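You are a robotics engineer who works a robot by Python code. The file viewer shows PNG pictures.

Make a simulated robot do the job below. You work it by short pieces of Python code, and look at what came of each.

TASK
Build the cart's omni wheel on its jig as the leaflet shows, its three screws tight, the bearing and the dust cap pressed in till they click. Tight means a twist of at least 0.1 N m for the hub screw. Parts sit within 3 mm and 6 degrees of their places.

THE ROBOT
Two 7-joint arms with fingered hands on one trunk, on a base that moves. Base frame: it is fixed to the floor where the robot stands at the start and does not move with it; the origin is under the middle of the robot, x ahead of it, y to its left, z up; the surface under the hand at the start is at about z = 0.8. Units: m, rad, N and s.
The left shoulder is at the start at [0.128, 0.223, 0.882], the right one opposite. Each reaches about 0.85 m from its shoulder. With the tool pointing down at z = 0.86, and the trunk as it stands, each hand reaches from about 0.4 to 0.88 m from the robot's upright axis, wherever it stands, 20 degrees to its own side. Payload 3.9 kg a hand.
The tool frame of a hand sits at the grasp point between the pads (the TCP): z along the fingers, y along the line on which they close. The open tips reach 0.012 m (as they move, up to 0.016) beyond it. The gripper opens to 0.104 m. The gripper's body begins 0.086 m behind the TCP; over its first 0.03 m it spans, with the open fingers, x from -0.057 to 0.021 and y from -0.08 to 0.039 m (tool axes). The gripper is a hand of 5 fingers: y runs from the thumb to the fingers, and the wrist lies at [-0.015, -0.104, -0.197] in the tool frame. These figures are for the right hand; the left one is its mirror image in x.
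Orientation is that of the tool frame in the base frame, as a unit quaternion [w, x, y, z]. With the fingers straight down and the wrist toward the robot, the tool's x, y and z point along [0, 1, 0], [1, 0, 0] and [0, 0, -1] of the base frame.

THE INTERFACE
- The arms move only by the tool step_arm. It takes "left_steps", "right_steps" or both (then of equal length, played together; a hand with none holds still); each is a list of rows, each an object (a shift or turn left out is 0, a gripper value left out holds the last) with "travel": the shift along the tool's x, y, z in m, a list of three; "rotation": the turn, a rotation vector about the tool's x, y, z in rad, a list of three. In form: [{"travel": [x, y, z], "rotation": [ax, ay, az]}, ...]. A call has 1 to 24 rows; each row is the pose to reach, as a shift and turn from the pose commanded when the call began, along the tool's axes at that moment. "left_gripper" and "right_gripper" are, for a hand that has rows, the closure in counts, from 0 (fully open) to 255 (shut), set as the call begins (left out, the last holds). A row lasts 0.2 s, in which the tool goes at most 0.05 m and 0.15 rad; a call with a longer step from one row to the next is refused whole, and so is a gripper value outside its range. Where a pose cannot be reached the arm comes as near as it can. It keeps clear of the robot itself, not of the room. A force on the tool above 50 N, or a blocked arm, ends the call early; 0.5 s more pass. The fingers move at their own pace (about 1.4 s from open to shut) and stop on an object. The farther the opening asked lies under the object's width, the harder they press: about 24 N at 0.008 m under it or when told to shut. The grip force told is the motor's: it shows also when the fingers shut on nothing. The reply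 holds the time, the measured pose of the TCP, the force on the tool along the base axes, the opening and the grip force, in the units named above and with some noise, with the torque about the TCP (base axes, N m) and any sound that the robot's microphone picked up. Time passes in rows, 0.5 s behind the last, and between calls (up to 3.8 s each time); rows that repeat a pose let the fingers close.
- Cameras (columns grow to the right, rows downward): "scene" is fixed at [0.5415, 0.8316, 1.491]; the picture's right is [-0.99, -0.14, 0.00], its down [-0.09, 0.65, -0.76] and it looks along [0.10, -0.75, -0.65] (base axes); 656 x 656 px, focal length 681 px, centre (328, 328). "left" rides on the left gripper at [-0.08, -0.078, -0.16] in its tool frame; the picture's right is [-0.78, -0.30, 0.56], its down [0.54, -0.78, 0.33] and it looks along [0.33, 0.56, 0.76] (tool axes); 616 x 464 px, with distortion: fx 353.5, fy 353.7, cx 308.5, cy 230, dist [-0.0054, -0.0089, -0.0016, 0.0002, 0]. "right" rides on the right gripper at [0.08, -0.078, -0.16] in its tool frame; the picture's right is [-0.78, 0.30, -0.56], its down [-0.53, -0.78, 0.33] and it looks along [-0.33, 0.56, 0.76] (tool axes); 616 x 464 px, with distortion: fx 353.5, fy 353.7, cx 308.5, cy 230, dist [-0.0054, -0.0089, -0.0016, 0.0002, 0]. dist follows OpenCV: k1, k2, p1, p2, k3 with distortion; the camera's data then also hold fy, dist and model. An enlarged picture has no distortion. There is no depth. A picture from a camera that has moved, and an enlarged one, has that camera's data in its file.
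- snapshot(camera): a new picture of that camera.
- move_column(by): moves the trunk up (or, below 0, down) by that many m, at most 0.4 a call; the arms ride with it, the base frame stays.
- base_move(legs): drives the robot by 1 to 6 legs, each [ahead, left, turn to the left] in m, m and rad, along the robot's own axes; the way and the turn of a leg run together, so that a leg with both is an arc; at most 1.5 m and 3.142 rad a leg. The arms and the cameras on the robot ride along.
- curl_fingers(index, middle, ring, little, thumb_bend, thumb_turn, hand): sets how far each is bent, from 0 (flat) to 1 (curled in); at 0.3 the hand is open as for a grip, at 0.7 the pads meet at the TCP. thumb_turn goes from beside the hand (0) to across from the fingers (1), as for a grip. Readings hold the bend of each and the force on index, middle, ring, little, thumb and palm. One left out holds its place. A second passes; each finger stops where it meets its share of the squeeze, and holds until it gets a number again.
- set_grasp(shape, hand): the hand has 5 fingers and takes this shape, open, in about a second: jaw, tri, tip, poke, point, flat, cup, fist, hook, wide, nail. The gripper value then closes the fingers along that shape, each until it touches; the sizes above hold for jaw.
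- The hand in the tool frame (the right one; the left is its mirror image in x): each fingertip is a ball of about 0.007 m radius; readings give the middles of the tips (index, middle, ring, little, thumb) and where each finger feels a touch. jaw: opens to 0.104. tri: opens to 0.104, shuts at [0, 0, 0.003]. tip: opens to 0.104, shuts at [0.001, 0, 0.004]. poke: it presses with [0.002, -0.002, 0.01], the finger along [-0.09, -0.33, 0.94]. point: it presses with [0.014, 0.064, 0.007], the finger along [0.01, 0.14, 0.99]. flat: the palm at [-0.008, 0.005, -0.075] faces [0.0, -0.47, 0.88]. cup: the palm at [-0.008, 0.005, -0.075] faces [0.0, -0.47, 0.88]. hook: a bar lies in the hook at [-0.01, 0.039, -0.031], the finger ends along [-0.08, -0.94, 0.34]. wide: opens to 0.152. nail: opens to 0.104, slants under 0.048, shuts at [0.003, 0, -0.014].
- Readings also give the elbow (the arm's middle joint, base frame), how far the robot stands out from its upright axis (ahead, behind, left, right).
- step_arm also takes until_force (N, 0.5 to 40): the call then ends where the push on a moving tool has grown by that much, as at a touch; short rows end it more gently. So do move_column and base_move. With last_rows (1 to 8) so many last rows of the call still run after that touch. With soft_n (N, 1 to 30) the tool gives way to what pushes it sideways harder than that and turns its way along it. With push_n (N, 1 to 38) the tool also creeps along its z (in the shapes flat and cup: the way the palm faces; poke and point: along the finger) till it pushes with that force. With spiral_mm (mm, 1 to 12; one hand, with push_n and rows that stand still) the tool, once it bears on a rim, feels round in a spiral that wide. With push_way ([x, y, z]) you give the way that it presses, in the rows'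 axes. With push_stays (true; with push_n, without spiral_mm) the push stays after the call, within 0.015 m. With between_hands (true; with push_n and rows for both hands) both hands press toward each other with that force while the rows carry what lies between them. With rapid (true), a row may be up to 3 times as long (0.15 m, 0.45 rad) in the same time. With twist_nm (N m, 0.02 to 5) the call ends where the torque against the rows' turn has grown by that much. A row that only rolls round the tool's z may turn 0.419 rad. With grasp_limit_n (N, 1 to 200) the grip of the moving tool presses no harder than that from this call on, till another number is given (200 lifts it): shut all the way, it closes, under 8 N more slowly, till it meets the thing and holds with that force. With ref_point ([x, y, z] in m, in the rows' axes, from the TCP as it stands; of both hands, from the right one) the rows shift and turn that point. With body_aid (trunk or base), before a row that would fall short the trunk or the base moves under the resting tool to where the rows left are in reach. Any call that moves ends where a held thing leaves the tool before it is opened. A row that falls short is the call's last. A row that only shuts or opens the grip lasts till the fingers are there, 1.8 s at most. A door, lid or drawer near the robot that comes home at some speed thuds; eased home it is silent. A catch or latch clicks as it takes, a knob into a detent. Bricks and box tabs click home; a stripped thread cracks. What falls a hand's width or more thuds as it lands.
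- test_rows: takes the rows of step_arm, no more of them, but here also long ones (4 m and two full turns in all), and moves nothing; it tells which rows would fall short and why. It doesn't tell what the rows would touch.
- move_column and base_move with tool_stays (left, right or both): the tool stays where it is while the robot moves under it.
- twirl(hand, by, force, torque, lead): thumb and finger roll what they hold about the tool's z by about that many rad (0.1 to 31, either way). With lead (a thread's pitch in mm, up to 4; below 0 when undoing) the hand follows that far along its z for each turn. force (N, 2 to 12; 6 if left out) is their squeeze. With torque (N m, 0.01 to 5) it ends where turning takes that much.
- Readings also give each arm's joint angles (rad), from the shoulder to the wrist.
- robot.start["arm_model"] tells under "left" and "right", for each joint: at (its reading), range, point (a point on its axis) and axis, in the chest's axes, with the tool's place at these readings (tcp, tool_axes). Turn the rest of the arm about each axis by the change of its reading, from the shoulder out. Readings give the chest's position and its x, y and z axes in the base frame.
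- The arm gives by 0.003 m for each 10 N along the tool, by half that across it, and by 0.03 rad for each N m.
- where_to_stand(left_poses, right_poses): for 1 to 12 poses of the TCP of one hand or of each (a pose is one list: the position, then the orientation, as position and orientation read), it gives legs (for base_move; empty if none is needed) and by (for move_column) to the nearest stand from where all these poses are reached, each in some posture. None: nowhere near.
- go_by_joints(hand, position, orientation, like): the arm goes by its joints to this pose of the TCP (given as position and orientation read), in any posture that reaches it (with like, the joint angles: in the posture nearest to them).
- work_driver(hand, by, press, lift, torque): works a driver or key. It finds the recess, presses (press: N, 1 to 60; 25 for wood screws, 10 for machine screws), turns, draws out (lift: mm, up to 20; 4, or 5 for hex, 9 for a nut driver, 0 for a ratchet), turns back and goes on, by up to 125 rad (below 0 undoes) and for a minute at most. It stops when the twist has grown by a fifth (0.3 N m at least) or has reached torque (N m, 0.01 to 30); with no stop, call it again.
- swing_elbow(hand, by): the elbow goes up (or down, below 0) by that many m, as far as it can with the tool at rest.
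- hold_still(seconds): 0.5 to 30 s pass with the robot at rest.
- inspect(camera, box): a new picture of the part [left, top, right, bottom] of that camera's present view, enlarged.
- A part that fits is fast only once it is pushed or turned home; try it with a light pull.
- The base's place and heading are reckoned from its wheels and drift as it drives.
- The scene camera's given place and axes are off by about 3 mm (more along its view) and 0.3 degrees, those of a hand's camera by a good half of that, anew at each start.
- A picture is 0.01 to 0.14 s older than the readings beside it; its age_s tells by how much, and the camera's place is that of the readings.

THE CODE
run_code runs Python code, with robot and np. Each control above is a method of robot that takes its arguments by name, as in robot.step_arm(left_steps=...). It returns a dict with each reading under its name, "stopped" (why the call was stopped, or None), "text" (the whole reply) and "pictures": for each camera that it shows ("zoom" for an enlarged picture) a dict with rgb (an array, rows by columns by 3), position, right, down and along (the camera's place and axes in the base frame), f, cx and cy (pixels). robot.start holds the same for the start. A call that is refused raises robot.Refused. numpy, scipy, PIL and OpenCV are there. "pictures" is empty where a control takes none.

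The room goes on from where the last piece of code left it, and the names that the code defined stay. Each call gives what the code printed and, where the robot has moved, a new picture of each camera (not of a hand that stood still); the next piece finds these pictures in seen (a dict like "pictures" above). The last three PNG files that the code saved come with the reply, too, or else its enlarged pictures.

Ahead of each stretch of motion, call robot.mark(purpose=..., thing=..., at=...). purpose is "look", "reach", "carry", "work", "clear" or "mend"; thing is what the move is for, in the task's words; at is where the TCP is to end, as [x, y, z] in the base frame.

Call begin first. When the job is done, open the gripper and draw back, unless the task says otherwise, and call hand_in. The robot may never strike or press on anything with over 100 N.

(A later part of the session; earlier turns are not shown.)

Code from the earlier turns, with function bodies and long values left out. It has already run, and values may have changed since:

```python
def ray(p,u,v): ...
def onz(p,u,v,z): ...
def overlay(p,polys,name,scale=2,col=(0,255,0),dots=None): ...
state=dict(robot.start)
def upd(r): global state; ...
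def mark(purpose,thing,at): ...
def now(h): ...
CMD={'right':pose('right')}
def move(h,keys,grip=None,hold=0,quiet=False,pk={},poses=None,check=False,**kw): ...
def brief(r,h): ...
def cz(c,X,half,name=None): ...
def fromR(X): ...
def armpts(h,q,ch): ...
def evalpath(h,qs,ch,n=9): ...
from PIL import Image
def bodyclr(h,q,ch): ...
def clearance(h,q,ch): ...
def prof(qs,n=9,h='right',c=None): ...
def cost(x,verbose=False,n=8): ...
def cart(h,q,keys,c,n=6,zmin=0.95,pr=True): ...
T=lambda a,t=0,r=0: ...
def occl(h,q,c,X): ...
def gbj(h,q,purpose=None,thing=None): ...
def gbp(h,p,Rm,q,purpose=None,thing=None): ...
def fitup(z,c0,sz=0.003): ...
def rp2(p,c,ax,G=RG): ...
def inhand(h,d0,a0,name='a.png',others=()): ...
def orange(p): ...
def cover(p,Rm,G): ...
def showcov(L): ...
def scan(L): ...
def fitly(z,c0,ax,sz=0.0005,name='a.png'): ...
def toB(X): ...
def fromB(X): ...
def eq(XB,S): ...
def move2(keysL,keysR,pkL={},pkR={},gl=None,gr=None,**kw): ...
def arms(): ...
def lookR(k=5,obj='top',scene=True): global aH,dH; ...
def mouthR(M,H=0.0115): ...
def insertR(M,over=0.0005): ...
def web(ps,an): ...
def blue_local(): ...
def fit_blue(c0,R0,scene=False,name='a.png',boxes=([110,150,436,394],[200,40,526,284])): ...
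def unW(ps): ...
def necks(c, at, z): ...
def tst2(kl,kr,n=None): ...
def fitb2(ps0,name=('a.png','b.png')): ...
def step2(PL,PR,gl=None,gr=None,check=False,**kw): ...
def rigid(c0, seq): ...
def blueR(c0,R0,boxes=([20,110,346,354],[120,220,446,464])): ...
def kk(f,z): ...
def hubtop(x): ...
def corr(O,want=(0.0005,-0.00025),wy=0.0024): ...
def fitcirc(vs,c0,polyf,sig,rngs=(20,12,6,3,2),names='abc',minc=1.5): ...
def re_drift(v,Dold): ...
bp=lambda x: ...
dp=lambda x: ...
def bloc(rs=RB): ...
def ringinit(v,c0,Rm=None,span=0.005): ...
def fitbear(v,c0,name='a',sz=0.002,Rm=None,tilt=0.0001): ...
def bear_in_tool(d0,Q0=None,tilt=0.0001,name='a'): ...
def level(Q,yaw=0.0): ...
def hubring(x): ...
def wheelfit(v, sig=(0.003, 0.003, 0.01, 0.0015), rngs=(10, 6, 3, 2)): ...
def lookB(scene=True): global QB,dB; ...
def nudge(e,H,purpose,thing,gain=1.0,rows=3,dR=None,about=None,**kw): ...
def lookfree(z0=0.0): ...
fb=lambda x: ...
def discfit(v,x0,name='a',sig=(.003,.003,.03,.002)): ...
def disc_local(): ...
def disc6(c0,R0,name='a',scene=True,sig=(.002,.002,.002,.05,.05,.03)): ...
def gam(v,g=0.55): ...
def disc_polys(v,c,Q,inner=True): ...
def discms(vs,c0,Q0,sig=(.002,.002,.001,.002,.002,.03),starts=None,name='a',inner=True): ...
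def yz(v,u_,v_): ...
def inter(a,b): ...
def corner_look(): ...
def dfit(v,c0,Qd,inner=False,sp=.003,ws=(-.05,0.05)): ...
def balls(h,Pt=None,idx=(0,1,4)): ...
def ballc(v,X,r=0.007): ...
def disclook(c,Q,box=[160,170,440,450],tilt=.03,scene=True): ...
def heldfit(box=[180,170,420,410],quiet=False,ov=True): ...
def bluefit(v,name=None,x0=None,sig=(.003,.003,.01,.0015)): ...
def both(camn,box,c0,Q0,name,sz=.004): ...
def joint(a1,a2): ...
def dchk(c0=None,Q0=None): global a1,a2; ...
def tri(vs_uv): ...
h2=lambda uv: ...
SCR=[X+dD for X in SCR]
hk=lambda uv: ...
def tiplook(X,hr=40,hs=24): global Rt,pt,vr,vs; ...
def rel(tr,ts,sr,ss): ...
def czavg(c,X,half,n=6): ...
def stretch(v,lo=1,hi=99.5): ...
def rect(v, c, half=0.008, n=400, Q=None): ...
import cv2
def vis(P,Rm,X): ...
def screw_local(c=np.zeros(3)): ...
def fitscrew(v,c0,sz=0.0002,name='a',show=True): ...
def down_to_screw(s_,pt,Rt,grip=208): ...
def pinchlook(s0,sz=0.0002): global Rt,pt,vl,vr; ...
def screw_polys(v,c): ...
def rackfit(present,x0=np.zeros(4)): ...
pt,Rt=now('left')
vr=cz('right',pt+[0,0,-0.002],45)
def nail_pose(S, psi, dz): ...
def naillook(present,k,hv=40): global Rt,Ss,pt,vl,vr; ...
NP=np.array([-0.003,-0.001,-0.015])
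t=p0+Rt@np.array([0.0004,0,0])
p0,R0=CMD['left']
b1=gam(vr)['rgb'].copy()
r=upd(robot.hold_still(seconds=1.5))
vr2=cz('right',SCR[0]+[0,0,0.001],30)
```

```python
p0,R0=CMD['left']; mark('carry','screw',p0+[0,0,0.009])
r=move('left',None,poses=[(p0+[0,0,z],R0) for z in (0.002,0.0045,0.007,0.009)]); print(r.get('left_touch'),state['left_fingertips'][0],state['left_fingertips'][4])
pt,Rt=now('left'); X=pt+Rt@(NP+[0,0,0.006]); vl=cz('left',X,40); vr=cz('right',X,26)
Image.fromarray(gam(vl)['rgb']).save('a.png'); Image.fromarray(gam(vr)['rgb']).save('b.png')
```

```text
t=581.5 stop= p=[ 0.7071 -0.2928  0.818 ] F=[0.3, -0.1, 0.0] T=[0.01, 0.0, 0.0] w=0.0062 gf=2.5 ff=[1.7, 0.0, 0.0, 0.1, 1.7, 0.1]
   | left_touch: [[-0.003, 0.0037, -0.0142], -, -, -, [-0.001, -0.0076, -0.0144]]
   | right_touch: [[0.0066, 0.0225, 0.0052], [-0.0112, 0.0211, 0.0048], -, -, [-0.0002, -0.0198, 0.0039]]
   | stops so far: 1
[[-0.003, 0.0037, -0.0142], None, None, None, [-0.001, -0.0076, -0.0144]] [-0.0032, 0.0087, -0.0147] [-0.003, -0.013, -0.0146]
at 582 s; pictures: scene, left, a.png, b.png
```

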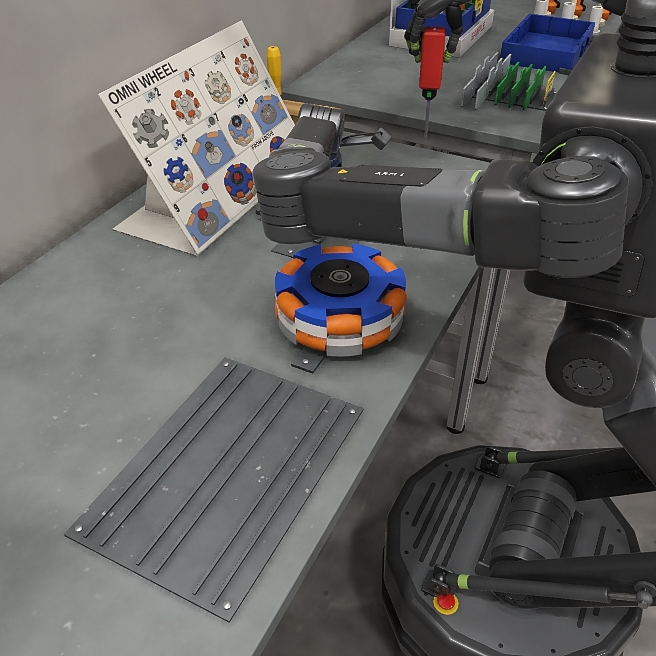

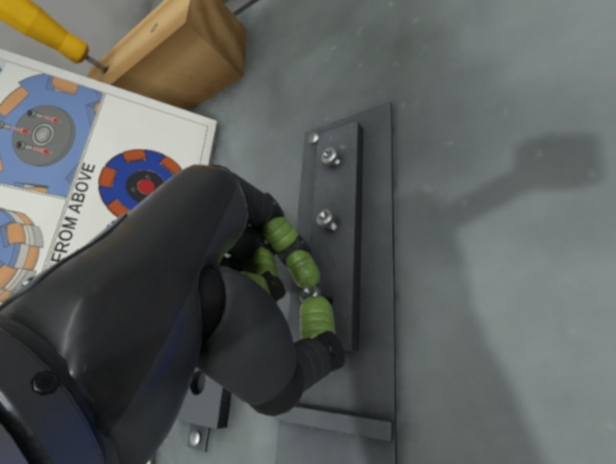

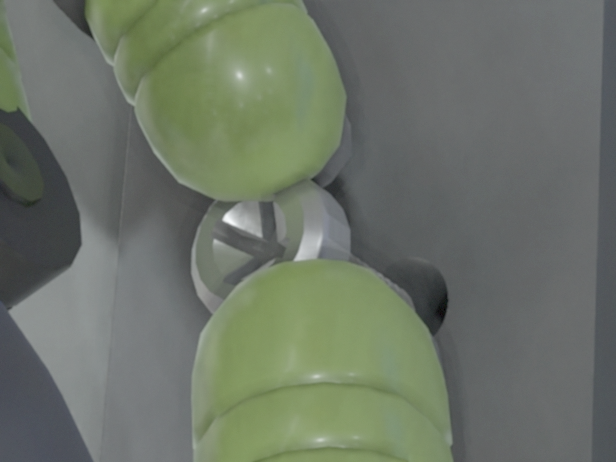

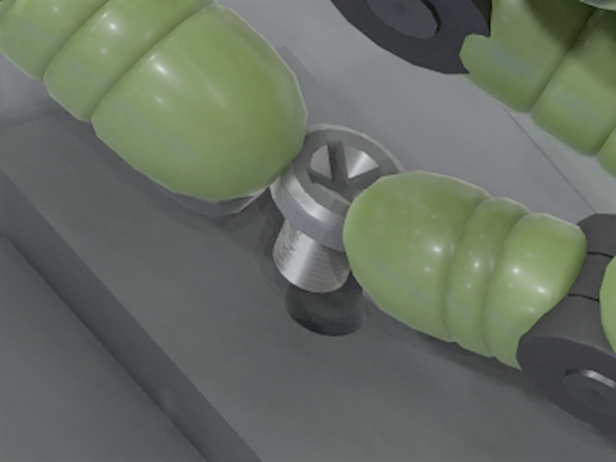

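```python
def full_screw(v,c,ax,L=0.017):
    # c: middle of the head's top, ax: unit vector toward the foot
    w=v['position']-c; e1=w-ax*(w@ax); e1/=np.linalg.norm(e1); e2=np.cross(ax,e1)
    ring=lambda d,r,a0,a1,n=16:c+ax*d+r*(np.outer(np.cos(np.linspace(a0,a1,n)),e1)+np.outer(np.sin(np.linspace(a0,a1,n)),e2))
    return [ring(0,0.00435,0,2*np.pi,28),ring(0.0012,0.0055,0,2*np.pi,28),ring(0.0042,0.0055,-1.5,1.5),ring(L,0.003,-1.57,1.57),
            np.array([c+ax*0.008+e2*0.003,c+ax*L+e2*0.003]),np.array([c+ax*0.008-e2*0.003,c+ax*L-e2*0.003])]
Hh,e_=tri([(vl,(243,246)),(vr,(343,165))]); print(Hh,e_,Rt.T@(Hh-pt))
def near(v,uv,X):
    o,d=ray(v,*uv); d=d/np.linalg.norm(d); return o+d*((X-o)@d)
Hr=near(vr,(343,165),Hh); Hl=near(vl,(243,246),Hh)
o,d=ray(vr,311,263); d=d/np.linalg.norm(d)
for L in (0.0162,0.017):
    b=(Hr-o)@d; disc_=b*b-((Hr-o)@(Hr-o)-L*L); F_=o+d*(b+np.sqrt(disc_)); ax=(F_-Hr)/L; print(L,'axis',ax,'tool',Rt.T@ax)
overlay(gam(vl),full_screw(vl,Hl,ax),'a.png',1.3); overlay(gam(vr),full_screw(vr,Hr,ax),'b.png',1.3)
```

```text
[ 0.7066 -0.2925  0.8325] [0.95, 0.95] [ 0.0003 -0.0014 -0.0146]
0.0162 axis [-0.003   0.1135 -0.9935] tool [ 0.0106 -0.1124  0.9936]
0.017 axis [ 0.0268  0.1257 -0.9917] tool [ 0.0418 -0.1205  0.9918]
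at 582 s; pictures: a.png, b.png
```

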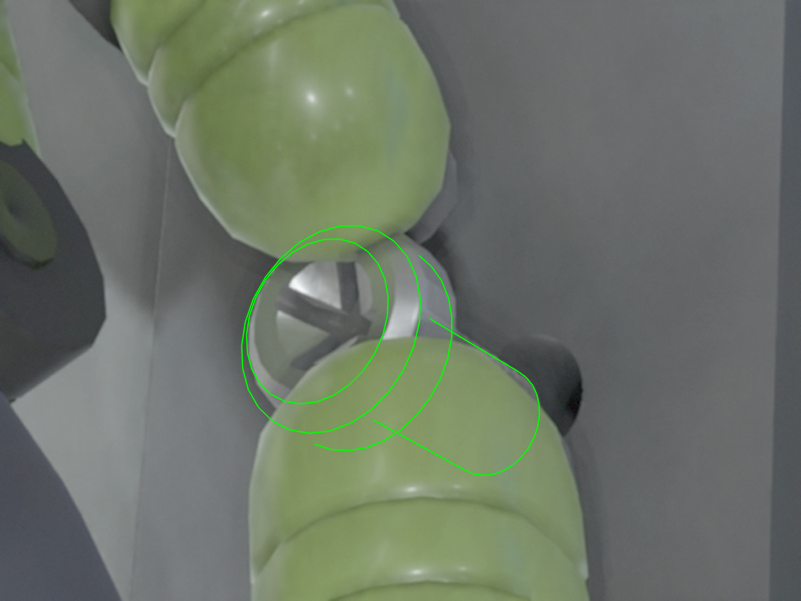

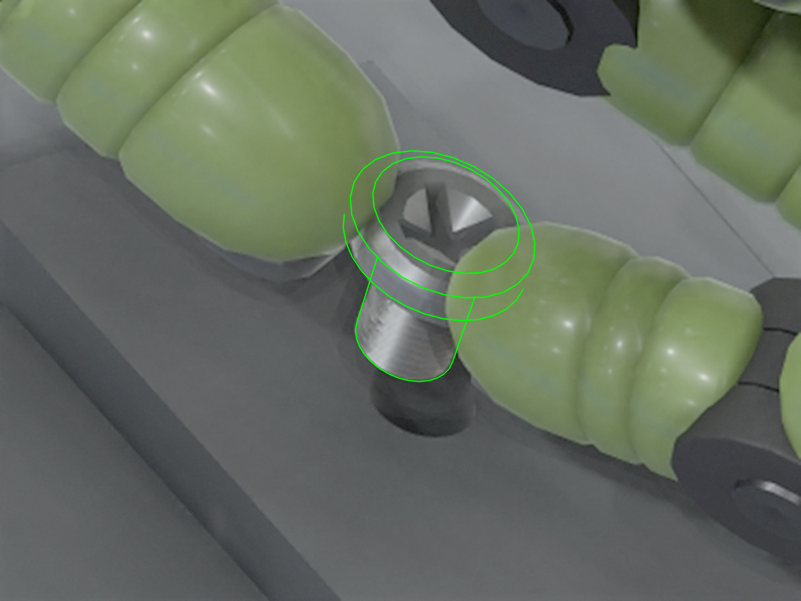

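```python
Ss=rackfit([2]); print('hole top (tool)',Rt.T@(Ss[0]-[0,0,0.0091]-pt))
axm=Rt@np.array([0.03,-0.13,0.991]); axm/=np.linalg.norm(axm)
Fl=Hl+axm*0.0168; Fr=Hr+axm*0.0168
hol,e_=tri([(vl,(408,300)),(vr,(326,306))]); print('hole tri',hol,e_,'rack',Ss[0]-[0,0,0.0091])
print('foot-hole tool: tri',Rt.T@(Hh+axm*0.0168-hol)*1e3,' left',Rt.T@(Fl-(Ss[0]-[0,0,0.0091]))*1e3)
```

```text
rack (287, array([-0.0021,  0.0008,  0.0016,  0.006 ]))
hole top (tool) [-0.0011 -0.0024  0.006 ]
hole tri [ 0.7063 -0.2925  0.8121] [1.03, 1.03] rack [ 0.7051 -0.2916  0.812 ]
foot-hole tool: tri [ 0.9053 -2.1425 -3.6915]  left [ 1.135  -1.2991 -3.3627]
at 582 s; pictures: c.png
```

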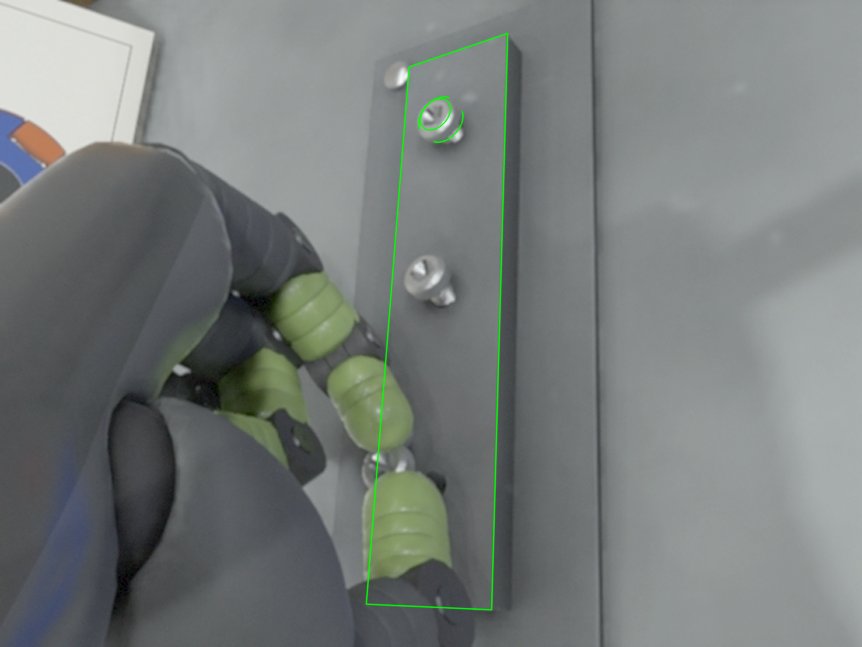

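```python
p0,R0=CMD['left']; t=p0+Rt@np.array([-0.001,0.0017,0.0018]); mark('mend','screw',t)
r=move('left',None,poses=[((p0+t)/2,R0),(t,R0)]); print(r.get('left_touch'))
HT=Rt.T@(Hl-pt); AXT=Rt.T@axm
def footlook(X=None):
    global vl,vr,pt,Rt
    pt,Rt=now('left'); X=pt+Rt@(NP+[0,0,0.008]); vl=cz('left',X,40); vr=cz('right',X,26)
    Image.fromarray(gam(vl)['rgb']).save('a.png'); Image.fromarray(gam(vr)['rgb']).save('b.png')
footlook()
```

```text
t=582.2 stop= p=[ 0.7069 -0.2955  0.817 ] F=[0.2, 0.4, -0.1] T=[-0.01, 0.0, 0.04] w=0.0062 gf=2.6 ff=[1.7, 0.1, 0.0, 0.0, 1.7, 0.1]
   | left_touch: [[-0.0034, 0.003, -0.0129], -, -, -, [-0.0002, -0.0069, -0.0144]]
   | right_touch: [[0.0056, 0.0222, 0.0055], [-0.0105, 0.021, 0.005], -, -, [0.0, -0.0199, 0.0038]]
   | stops so far: 1
[[-0.0034, 0.003, -0.0129], None, None, None, [-0.0002, -0.0069, -0.0144]]
at 582 s; pictures: scene, a.png, b.png
```

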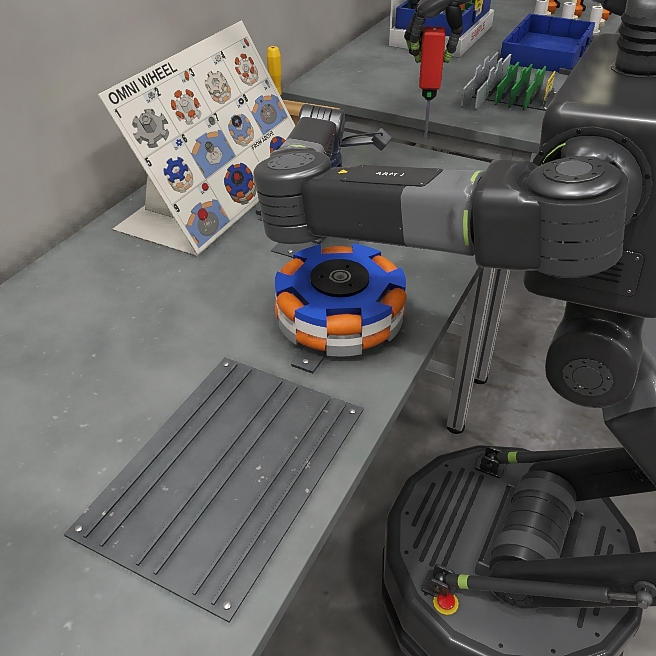

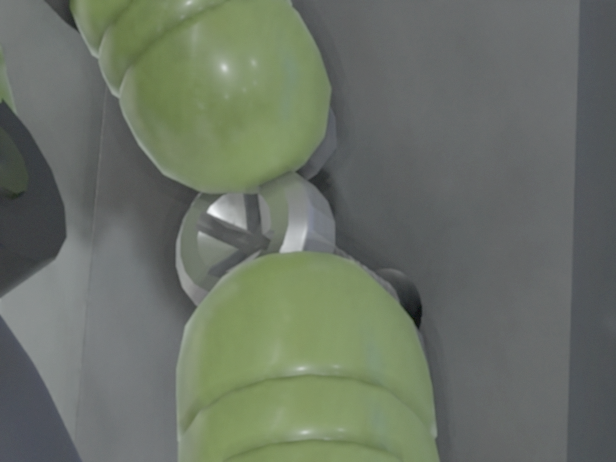

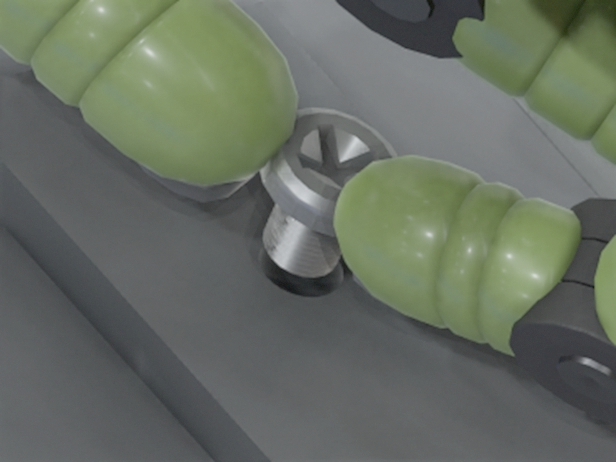

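```python
p0,R0=CMD['left']; d=Rt@np.array([-0.0002,-0.0003,0.0035]); mark('mend','screw',p0+d)
r=move('left',None,poses=[(p0+d*0.4,R0),(p0+d*0.75,R0),(p0+d,R0)]); print(r.get('left_touch'))
footlook()
```

```text
t=583.0 stop= p=[ 0.7067 -0.2943  0.8127] F=[-0.2, 0.2, -1.1] T=[0.06, -0.01, 0.01] w=0.0062 gf=2.7 ff=[1.8, 0.0, 0.0, 0.1, 1.7, 0.0]
   | left_touch: [[-0.003, 0.003, -0.0125], -, -, -, [-0.0012, -0.0067, -0.0135]]
   | right_touch: [[0.0061, 0.0202, 0.0041], [-0.0104, 0.0215, 0.0054], -, -, [0.0001, -0.0206, 0.003]]
   | stops so far: 1
[[-0.003, 0.003, -0.0125], None, None, None, [-0.0012, -0.0067, -0.0135]]
at 583 s; pictures: scene, a.png, b.png
```

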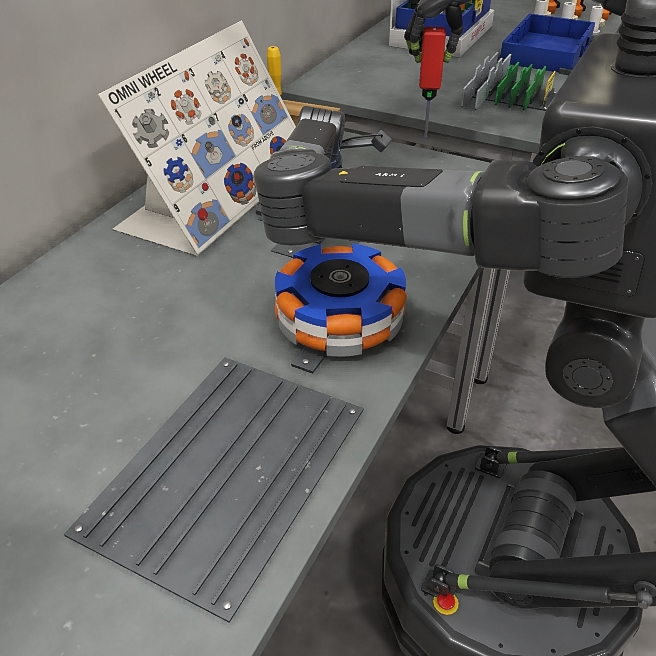

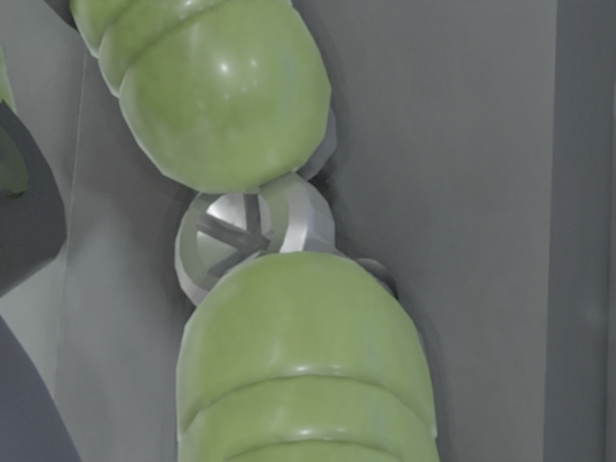

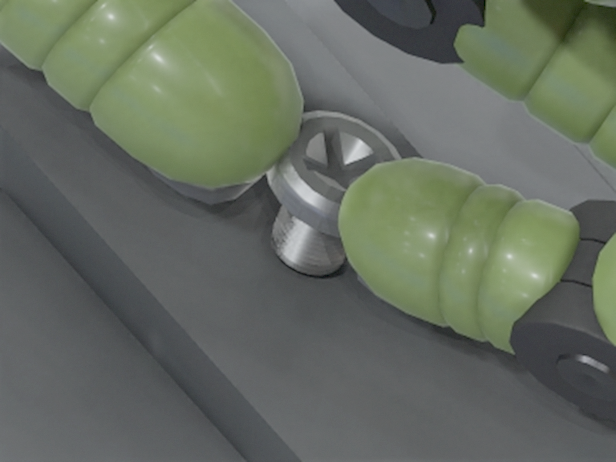

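```python
p0,R0=CMD['left']; mark('mend','screw',p0+[0,0,-0.008])
ps=[(p0+Rt@np.array(d),R0) for d in ([0,-0.0002,0.002],[0,-0.0006,0.004],[0,-0.0012,0.006],[0,-0.0016,0.008],[0,-0.0016,0.0095])]
r=move('left',None,poses=ps,until_force=2.5); print(r.get('left_touch'))
naillook([2],0,45)
```

```text
t=584.8 stop=stopped in row 5 (left hand): the force on the tool changed  p=[ 0.7055 -0.293   0.8047] F=[-0.2, -1.2, 2.0] T=[0.0, -0.04, 0.02] w=0.004 gf=3.0 ff=[2.1, 0.0, 0.1, 0.1, 1.1, 0.0]
   | left_touch: [[-0.0026, 0.0049, -0.0118], -, -, -, [0.0002, -0.005, -0.014]]
   | right_touch: [[0.0066, 0.0218, 0.0047], [-0.011, 0.0205, 0.0051], -, -, [0.0018, -0.0206, 0.0033]]
   | stops so far: 1
[[-0.0026, 0.0049, -0.0118], None, None, None, [0.0002, -0.005, -0.014]]
rack (284, array([-0.001 , -0.0005,  0.0003,  0.0038]))
hole axis at head-top height, from the balls (tool, mm) [ 3.6136 -0.5896  0.1805] tips [-0.0037, 0.0066, -0.0138] [-0.0024, -0.0109, -0.0154]
at 585 s; pictures: scene, left, c.png, a.png, b.png
```

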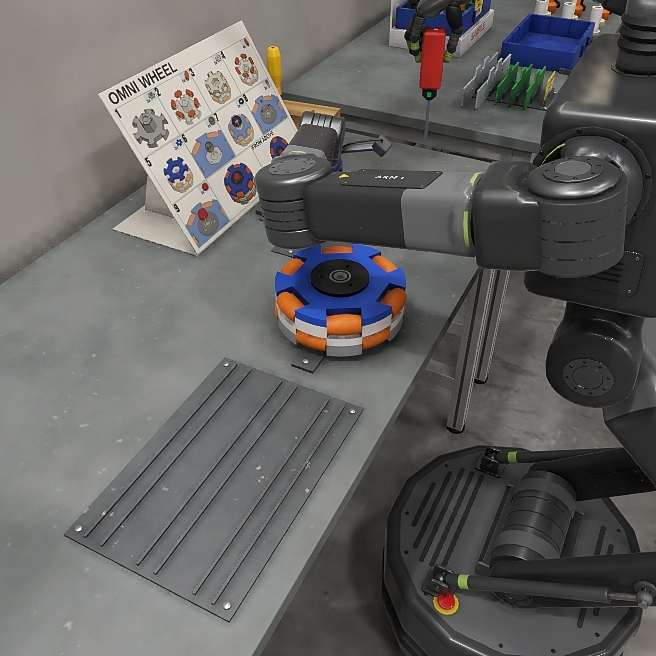

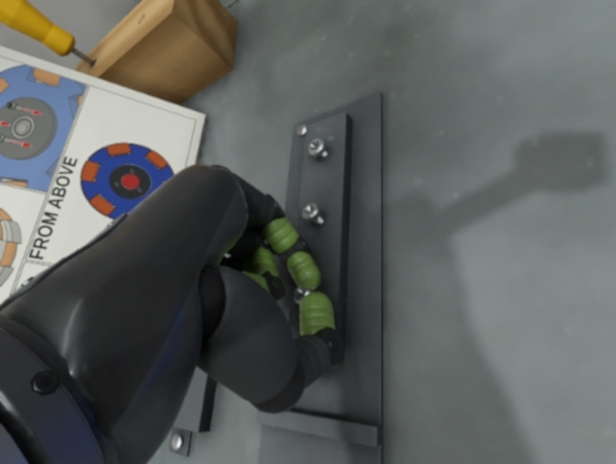

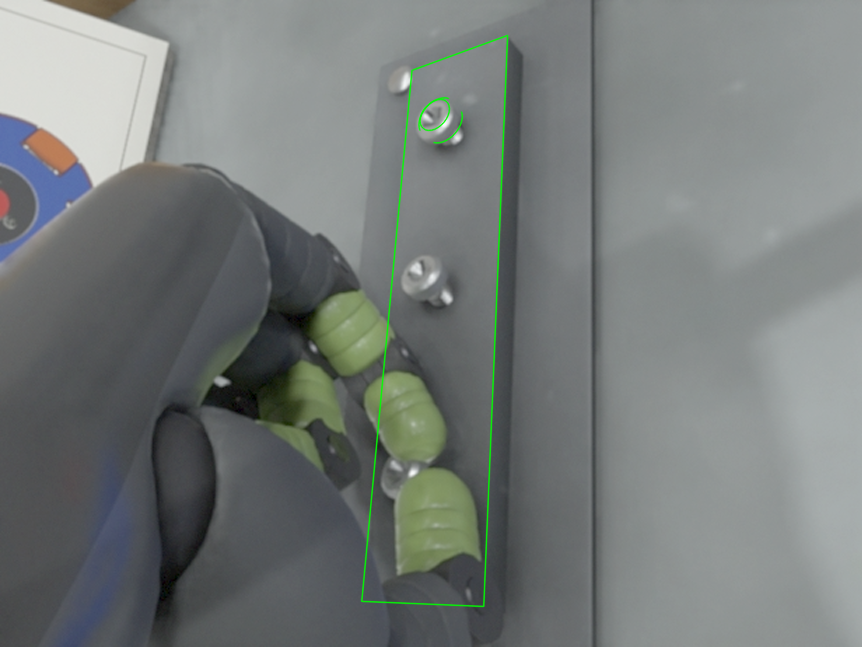

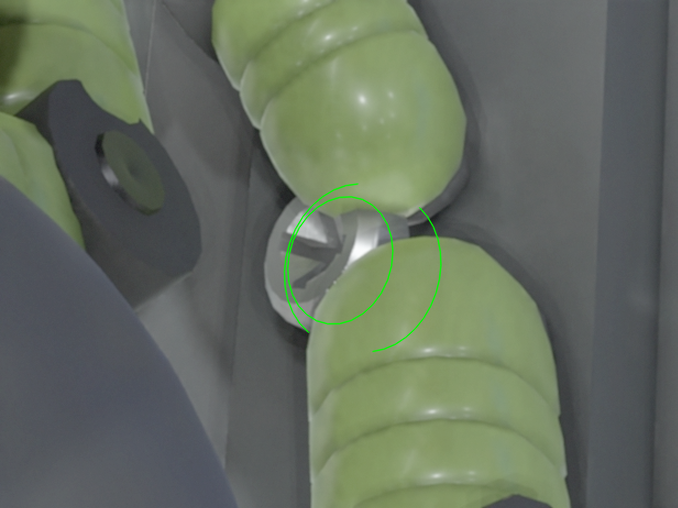

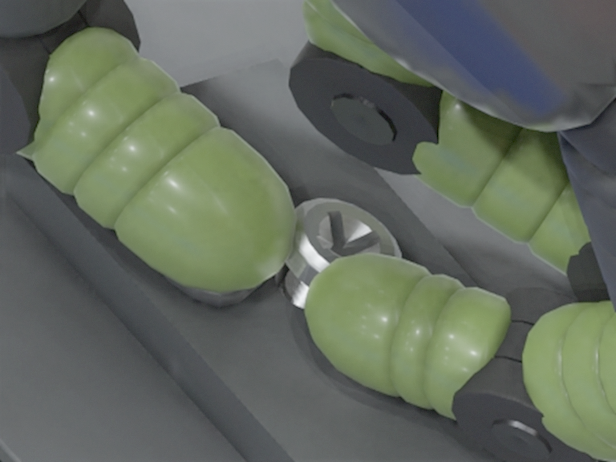

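```python
p0,R0=CMD['left']; mark('mend','screw',p0+[0,0,0.001])
r=move('left',None,poses=[(p0,R0),(p0+[0,0,0.0005],R0),(p0+[0,0,0.001],R0)],grip=210); print(r.get('left_touch'))
naillook([2],0,45)
```

```text
t=586.7 stop= p=[ 0.705  -0.2936  0.8069] F=[-0.1, 0.1, 0.0] T=[-0.01, -0.02, -0.01] w=0.0178 gf=0.0 ff=[0.1, 0.1, 0.1, 0.0, 0.1, 0.0]
   | right_touch: [[0.0063, 0.0223, 0.0042], [-0.0114, 0.0213, 0.0056], -, -, [0.0015, -0.021, 0.0031]]
   | stops so far: 1
None
rack (276, array([-0.0014, -0.0012, -0.0007,  0.0042]))
hole axis at head-top height, from the balls (tool, mm) [ 3.3192 -0.3747  1.4211] tips [-0.0032, 0.0158, -0.0143] [-0.0027, -0.0158, -0.0152]
at 587 s; pictures: scene, left, c.png, a.png, b.png
```

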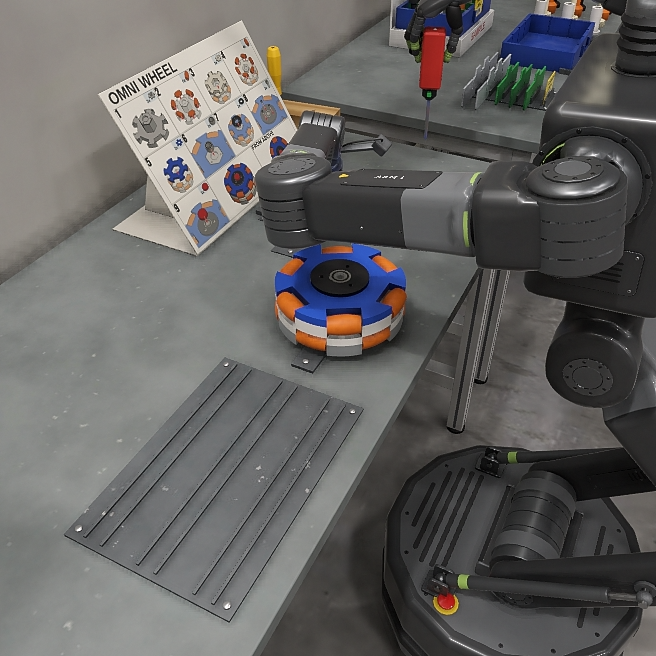

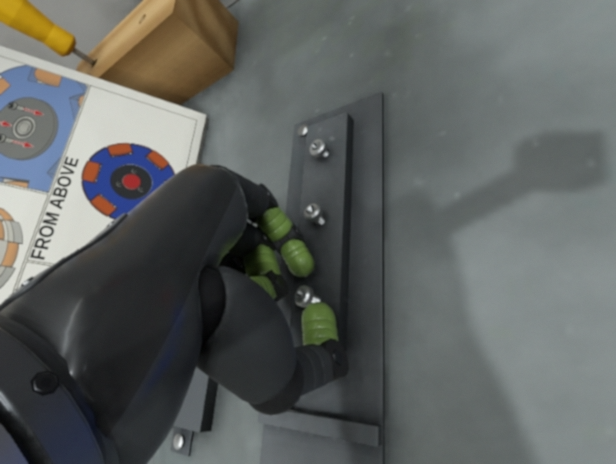

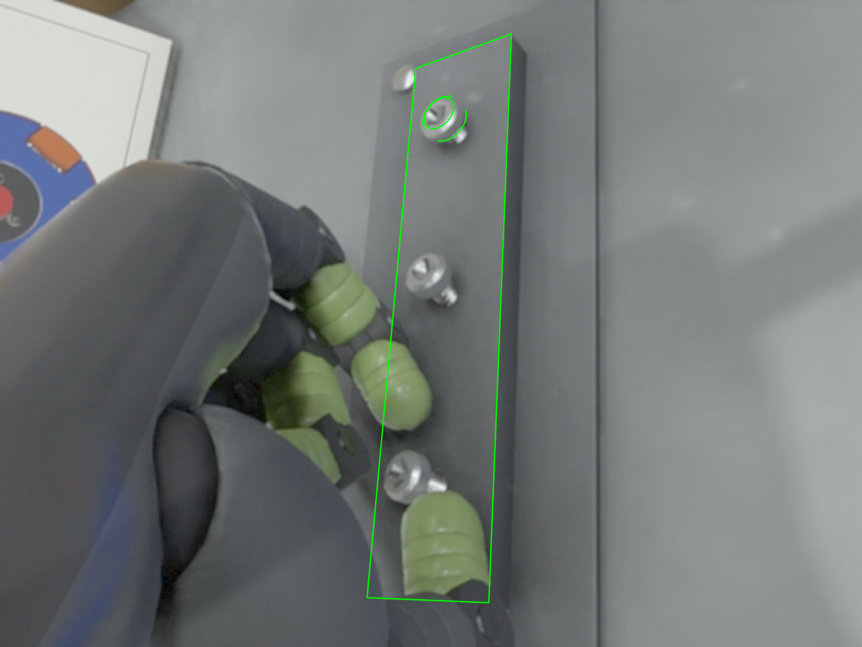

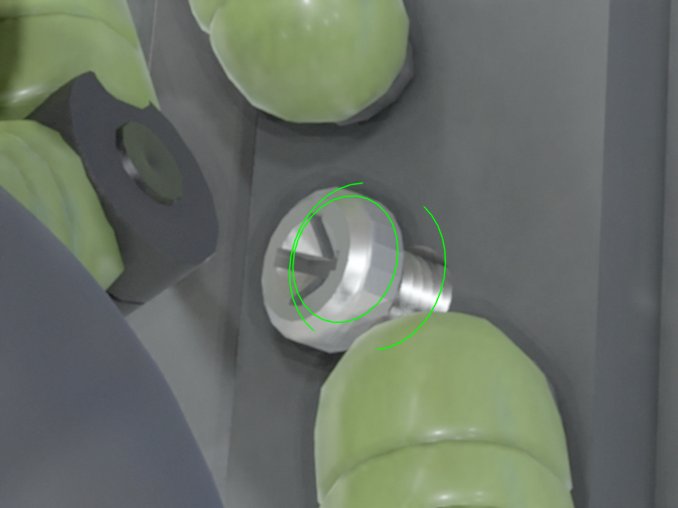

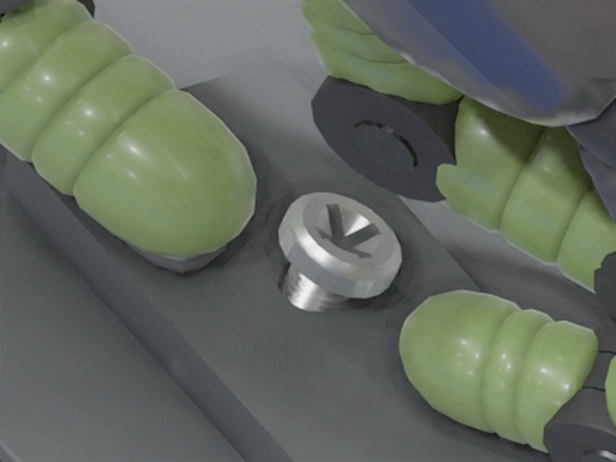

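```python
def headrel(uvl,uvr=None,k=0,sc=1.1):
    H=onz(vl,uvl[0]/sc,uvl[1]/sc,Ss[k][2]+0.0002); d=(Rt.T@(H-pt)-NP)*1e3; print('head from balls',d,'lean',Rt.T@(H-Ss[k])*1e3)
    if uvr: X,e_=tri([(vl,(uvl[0]/sc,uvl[1]/sc)),(vr,uvr)]); print('  two-camera',(Rt.T@(X-pt)-NP)*1e3,e_)
    return d*1e-3
d=headrel((306,257),(345,228))
p0,R0=CMD['left']; t=p0+Rt@np.array([d[0]-0.0003,d[1]-0.0007,0]); mark('mend','screw',t+[0,0,-0.0015])
r=move('left',None,poses=[((p0+t)/2,R0),(t,R0)]+[(t+[0,0,-z],R0) for z in (0.001,0.002,0.003,0.004)],until_force=2); print(r.get('left_touch'))
naillook([2],0,45)
```

```text
head from balls [6.0238 1.1215 1.2214] lean [ 2.7046  1.4962 -0.1997]
  two-camera [ 5.8239  0.2783 -1.3241] [1.08, 1.08]
t=588.6 stop=stopped in row 6 (left hand): the force on the tool changed  p=[ 0.7132 -0.2935  0.8059] F=[0.3, -0.1, 1.3] T=[-0.02, -0.01, 0.02] w=0.0182 gf=0.1 ff=[0.7, 0.0, 0.0, 0.1, 0.0, 0.0]
   | left_touch: [[-0.0059, 0.0116, -0.0069], -, -, -, -]
   | right_touch: [[0.0068, 0.0215, 0.004], [-0.0109, 0.0205, 0.0046], -, -, [0.001, -0.0211, 0.0028]]
   | stops so far: 1
[[-0.0059, 0.0116, -0.0069], None, None, None, None]
rack (303, array([-0.0013,  0.    ,  0.0019,  0.0041]))
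hole axis at head-top height, from the balls (tool, mm) [-3.8865 -2.8509 -0.2297] tips [-0.0032, 0.0158, -0.0143] [-0.002, -0.0172, -0.0155]
at 589 s; pictures: scene, left, c.png, a.png, b.png
```

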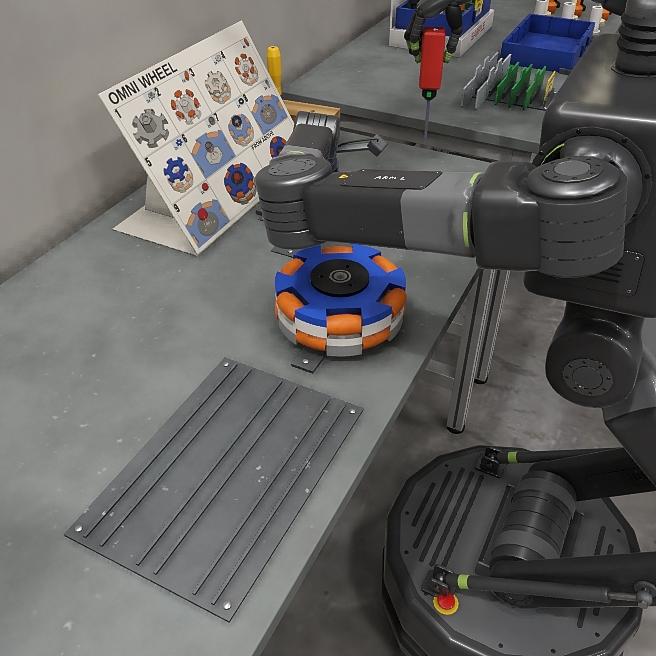

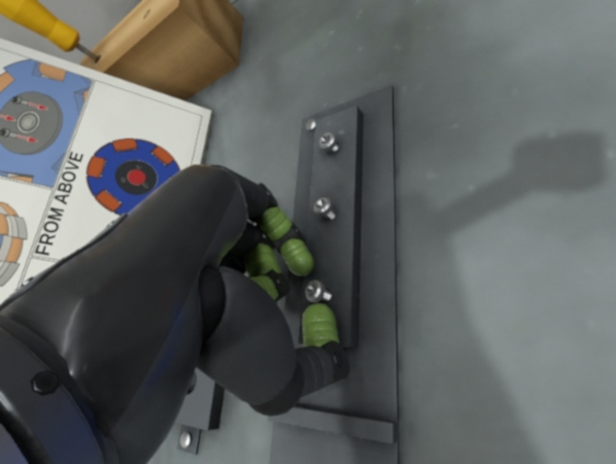

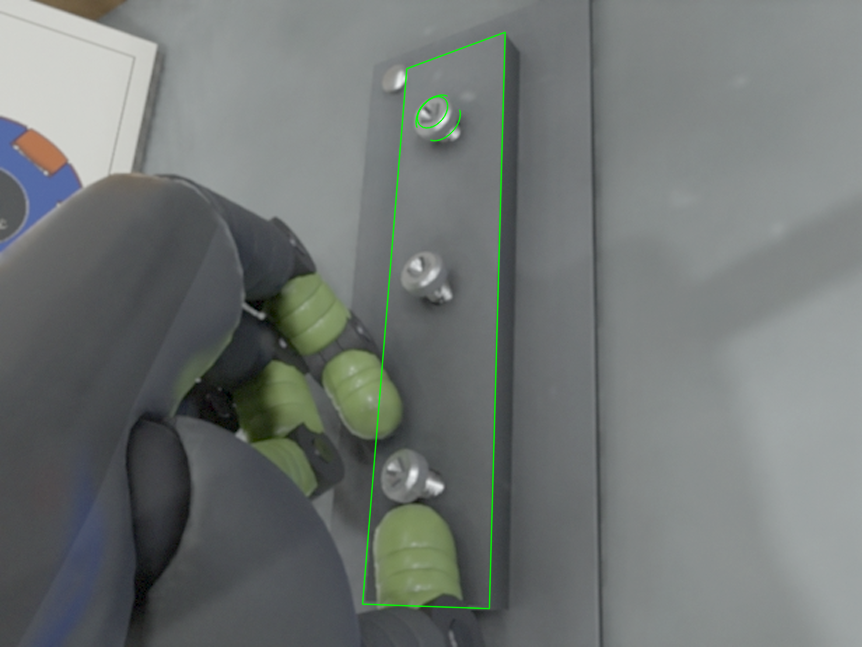

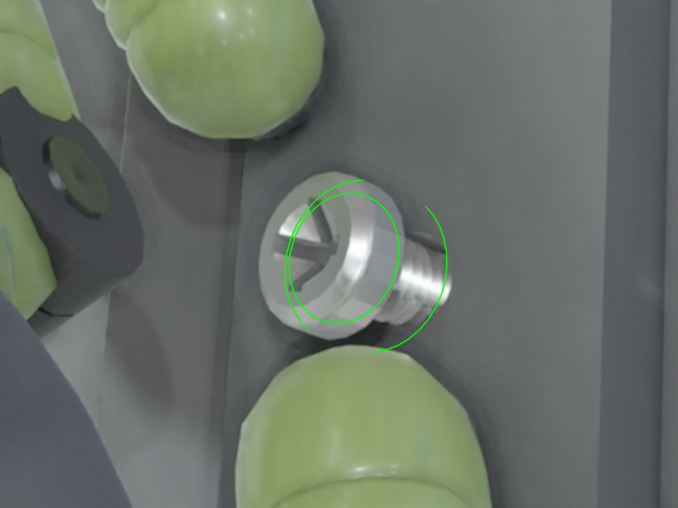

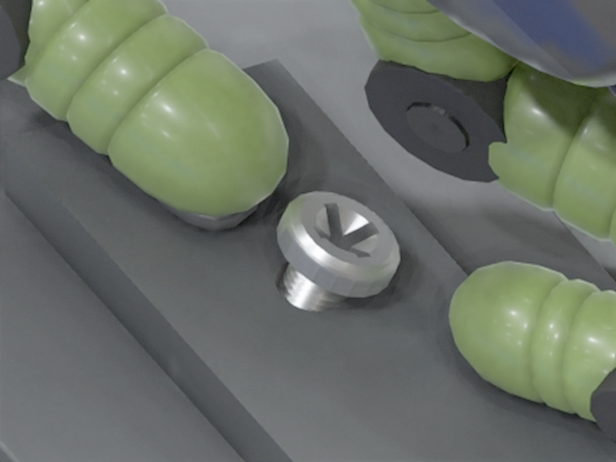

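```python
d=headrel((302,243),(345,228))
for uv,z in (((224/1.1,48/1.1),-0.0143),((360/1.1,465/1.1),-0.0153)):
    o,dd=ray(vl,*uv); ot=Rt.T@(o-pt); dt=Rt.T@dd; print(ot+dt*(z-ot[2])/dt[2])
```

```text
head from balls [-1.4458 -0.4729 -0.4221] lean [ 2.4406  2.378  -0.1924]
  two-camera [-1.3829 -0.661  -1.1624] [0.4, 0.4]
[-0.003   0.0155 -0.0143]
[-0.0032 -0.0171 -0.0153]
at 589 s; pictures: none, as the robot has not moved
```

```python
p0,R0=CMD['left']; t=p0+Rt@np.array([-0.0008,0,0]); mark('mend','screw',t)
r=move('left',None,poses=[(t,R0)]); print(r.get('left_touch'))
def headtrack(prev_v,prev_uv,v):
    # follow the head's picture from one zoom to the next
    a=cv2.cvtColor(gam(prev_v)['rgb'],cv2.COLOR_RGB2GRAY); b=cv2.cvtColor(gam(v)['rgb'],cv2.COLOR_RGB2GRAY)
    u,w=int(prev_uv[0]),int(prev_uv[1]); m=cv2.matchTemplate(b,a[w-50:w+50,u-30:u+70],cv2.TM_CCOEFF_NORMED); _,s,_,(x,y)=cv2.minMaxLoc(m)
    return (x+30+prev_uv[0]-u,y+50+prev_uv[1]-w),s
pv=vl; naillook([2],0,45); uv,s=headtrack(pv,(302/1.1,243/1.1),vl); print(uv,s); d=headrel(uv,(345,228),sc=1)
```

```text
t=589.0 stop= p=[ 0.7129 -0.2933  0.8056] F=[0.2, -0.4, 2.6] T=[-0.02, 0.02, 0.02] w=0.0182 gf=0.0 ff=[1.7, 0.1, 0.1, 0.0, 0.0, 0.0]
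   | left_touch: [[-0.0055, 0.0132, -0.0068], -, -, -, -]
   | right_touch: [[0.006, 0.0214, 0.0038], [-0.0113, 0.0209, 0.0046], -, -, [0.0013, -0.0215, 0.003]]
   | stops so far: 1
[[-0.0055, 0.0132, -0.0068], None, None, None, None]
rack (310, array([-0.0009, -0.001 ,  0.0014,  0.0048]))
hole axis at head-top height, from the balls (tool, mm) [-3.4583 -1.5452 -0.1421] tips [-0.0032, 0.0158, -0.0143] [-0.002, -0.0172, -0.0155]
(270.5454545454545, 227.90909090909088) 0.9920852184295654
head from balls [-0.7293  0.5114 -0.3336] lean [ 2.729   2.0565 -0.1914]
  two-camera [-1.4683 -0.2573 -1.834 ] [0.03, 0.03]
at 589 s; pictures: scene, c.png, a.png, b.png
```

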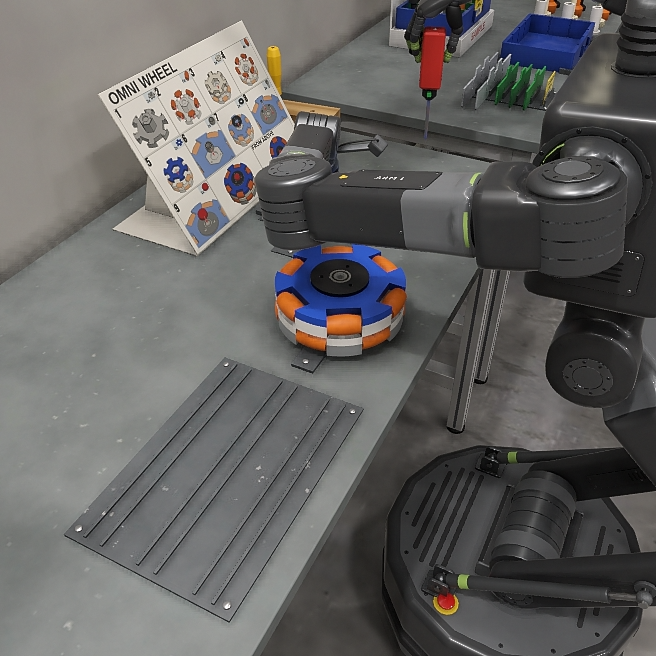

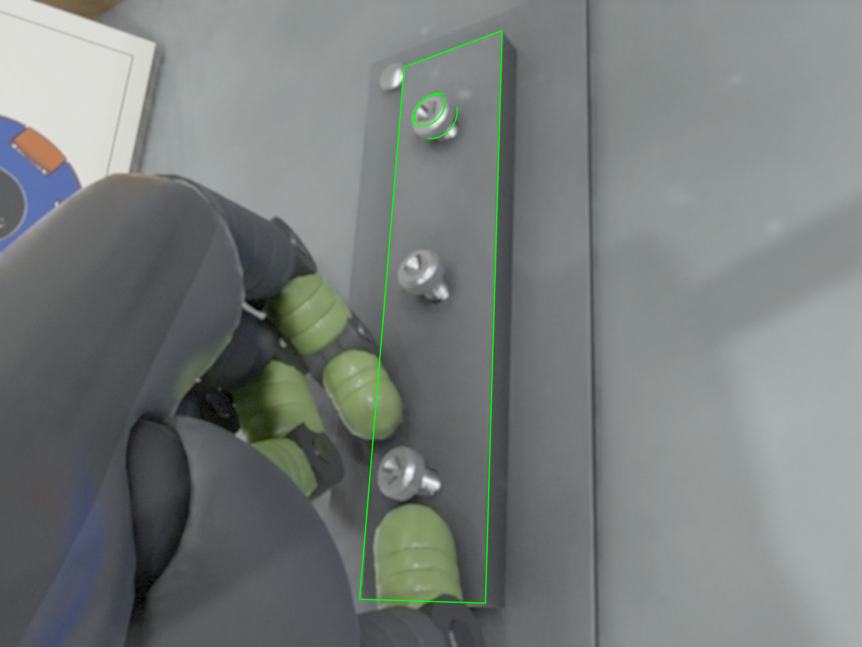

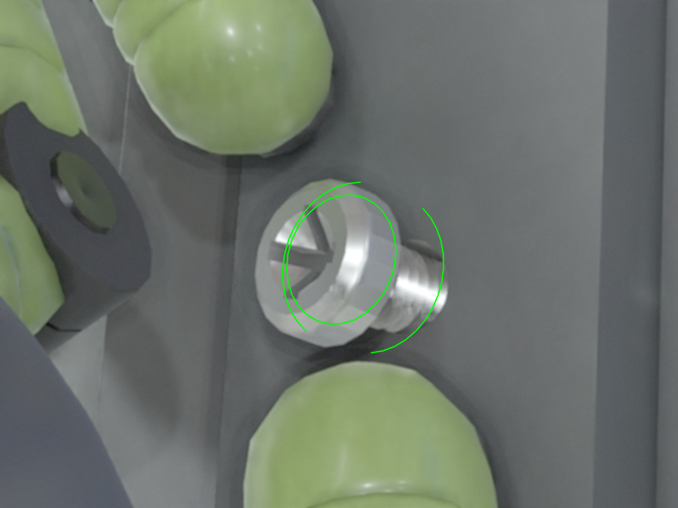

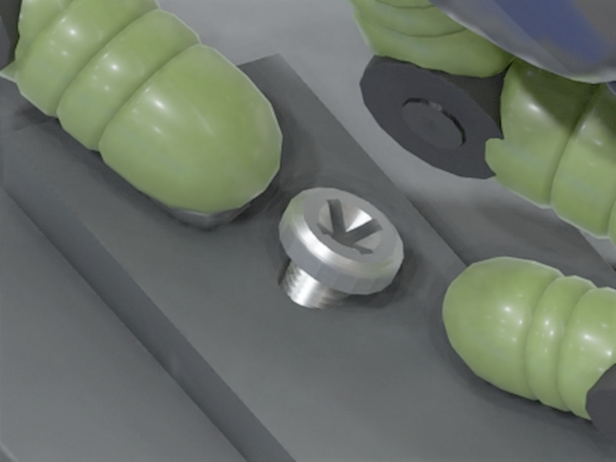

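```python
p0,R0=CMD['left']; mark('mend','screw',p0)
r=move('left',None,poses=[(p0,R0)],grip=255,grasp_limit_n=4); print(r.get('left_touch'))
naillook([2],0,45)
```

```text
t=590.3 stop= p=[ 0.7119 -0.2929  0.8058] F=[0.1, 0.4, 0.1] T=[0.04, 0.0, -0.01] w=0.0071 gf=3.0 ff=[2.1, 0.1, 0.0, 0.1, 1.7, 0.0]
   | left_mean force: [0.37, -0.51, 1.69]
   | left_touch: [[-0.0065, 0.0049, -0.0126], -, -, -, [-0.0049, -0.0072, -0.0141]]
   | right_touch: [[0.0053, 0.0224, 0.0056], [-0.0105, 0.0213, 0.0051], -, -, [0.0011, -0.021, 0.0029]]
   | stops so far: 1
[[-0.0065, 0.0049, -0.0126], None, None, None, [-0.0049, -0.0072, -0.0141]]
rack (301, array([ 0.0006, -0.0012,  0.0002,  0.0075]))
hole axis at head-top height, from the balls (tool, mm) [-2.6913 -0.0963  1.1262] tips [-0.0036, 0.0082, -0.0134] [-0.003, -0.0134, -0.016]
at 590 s; pictures: scene, left, c.png, a.png, b.png
```

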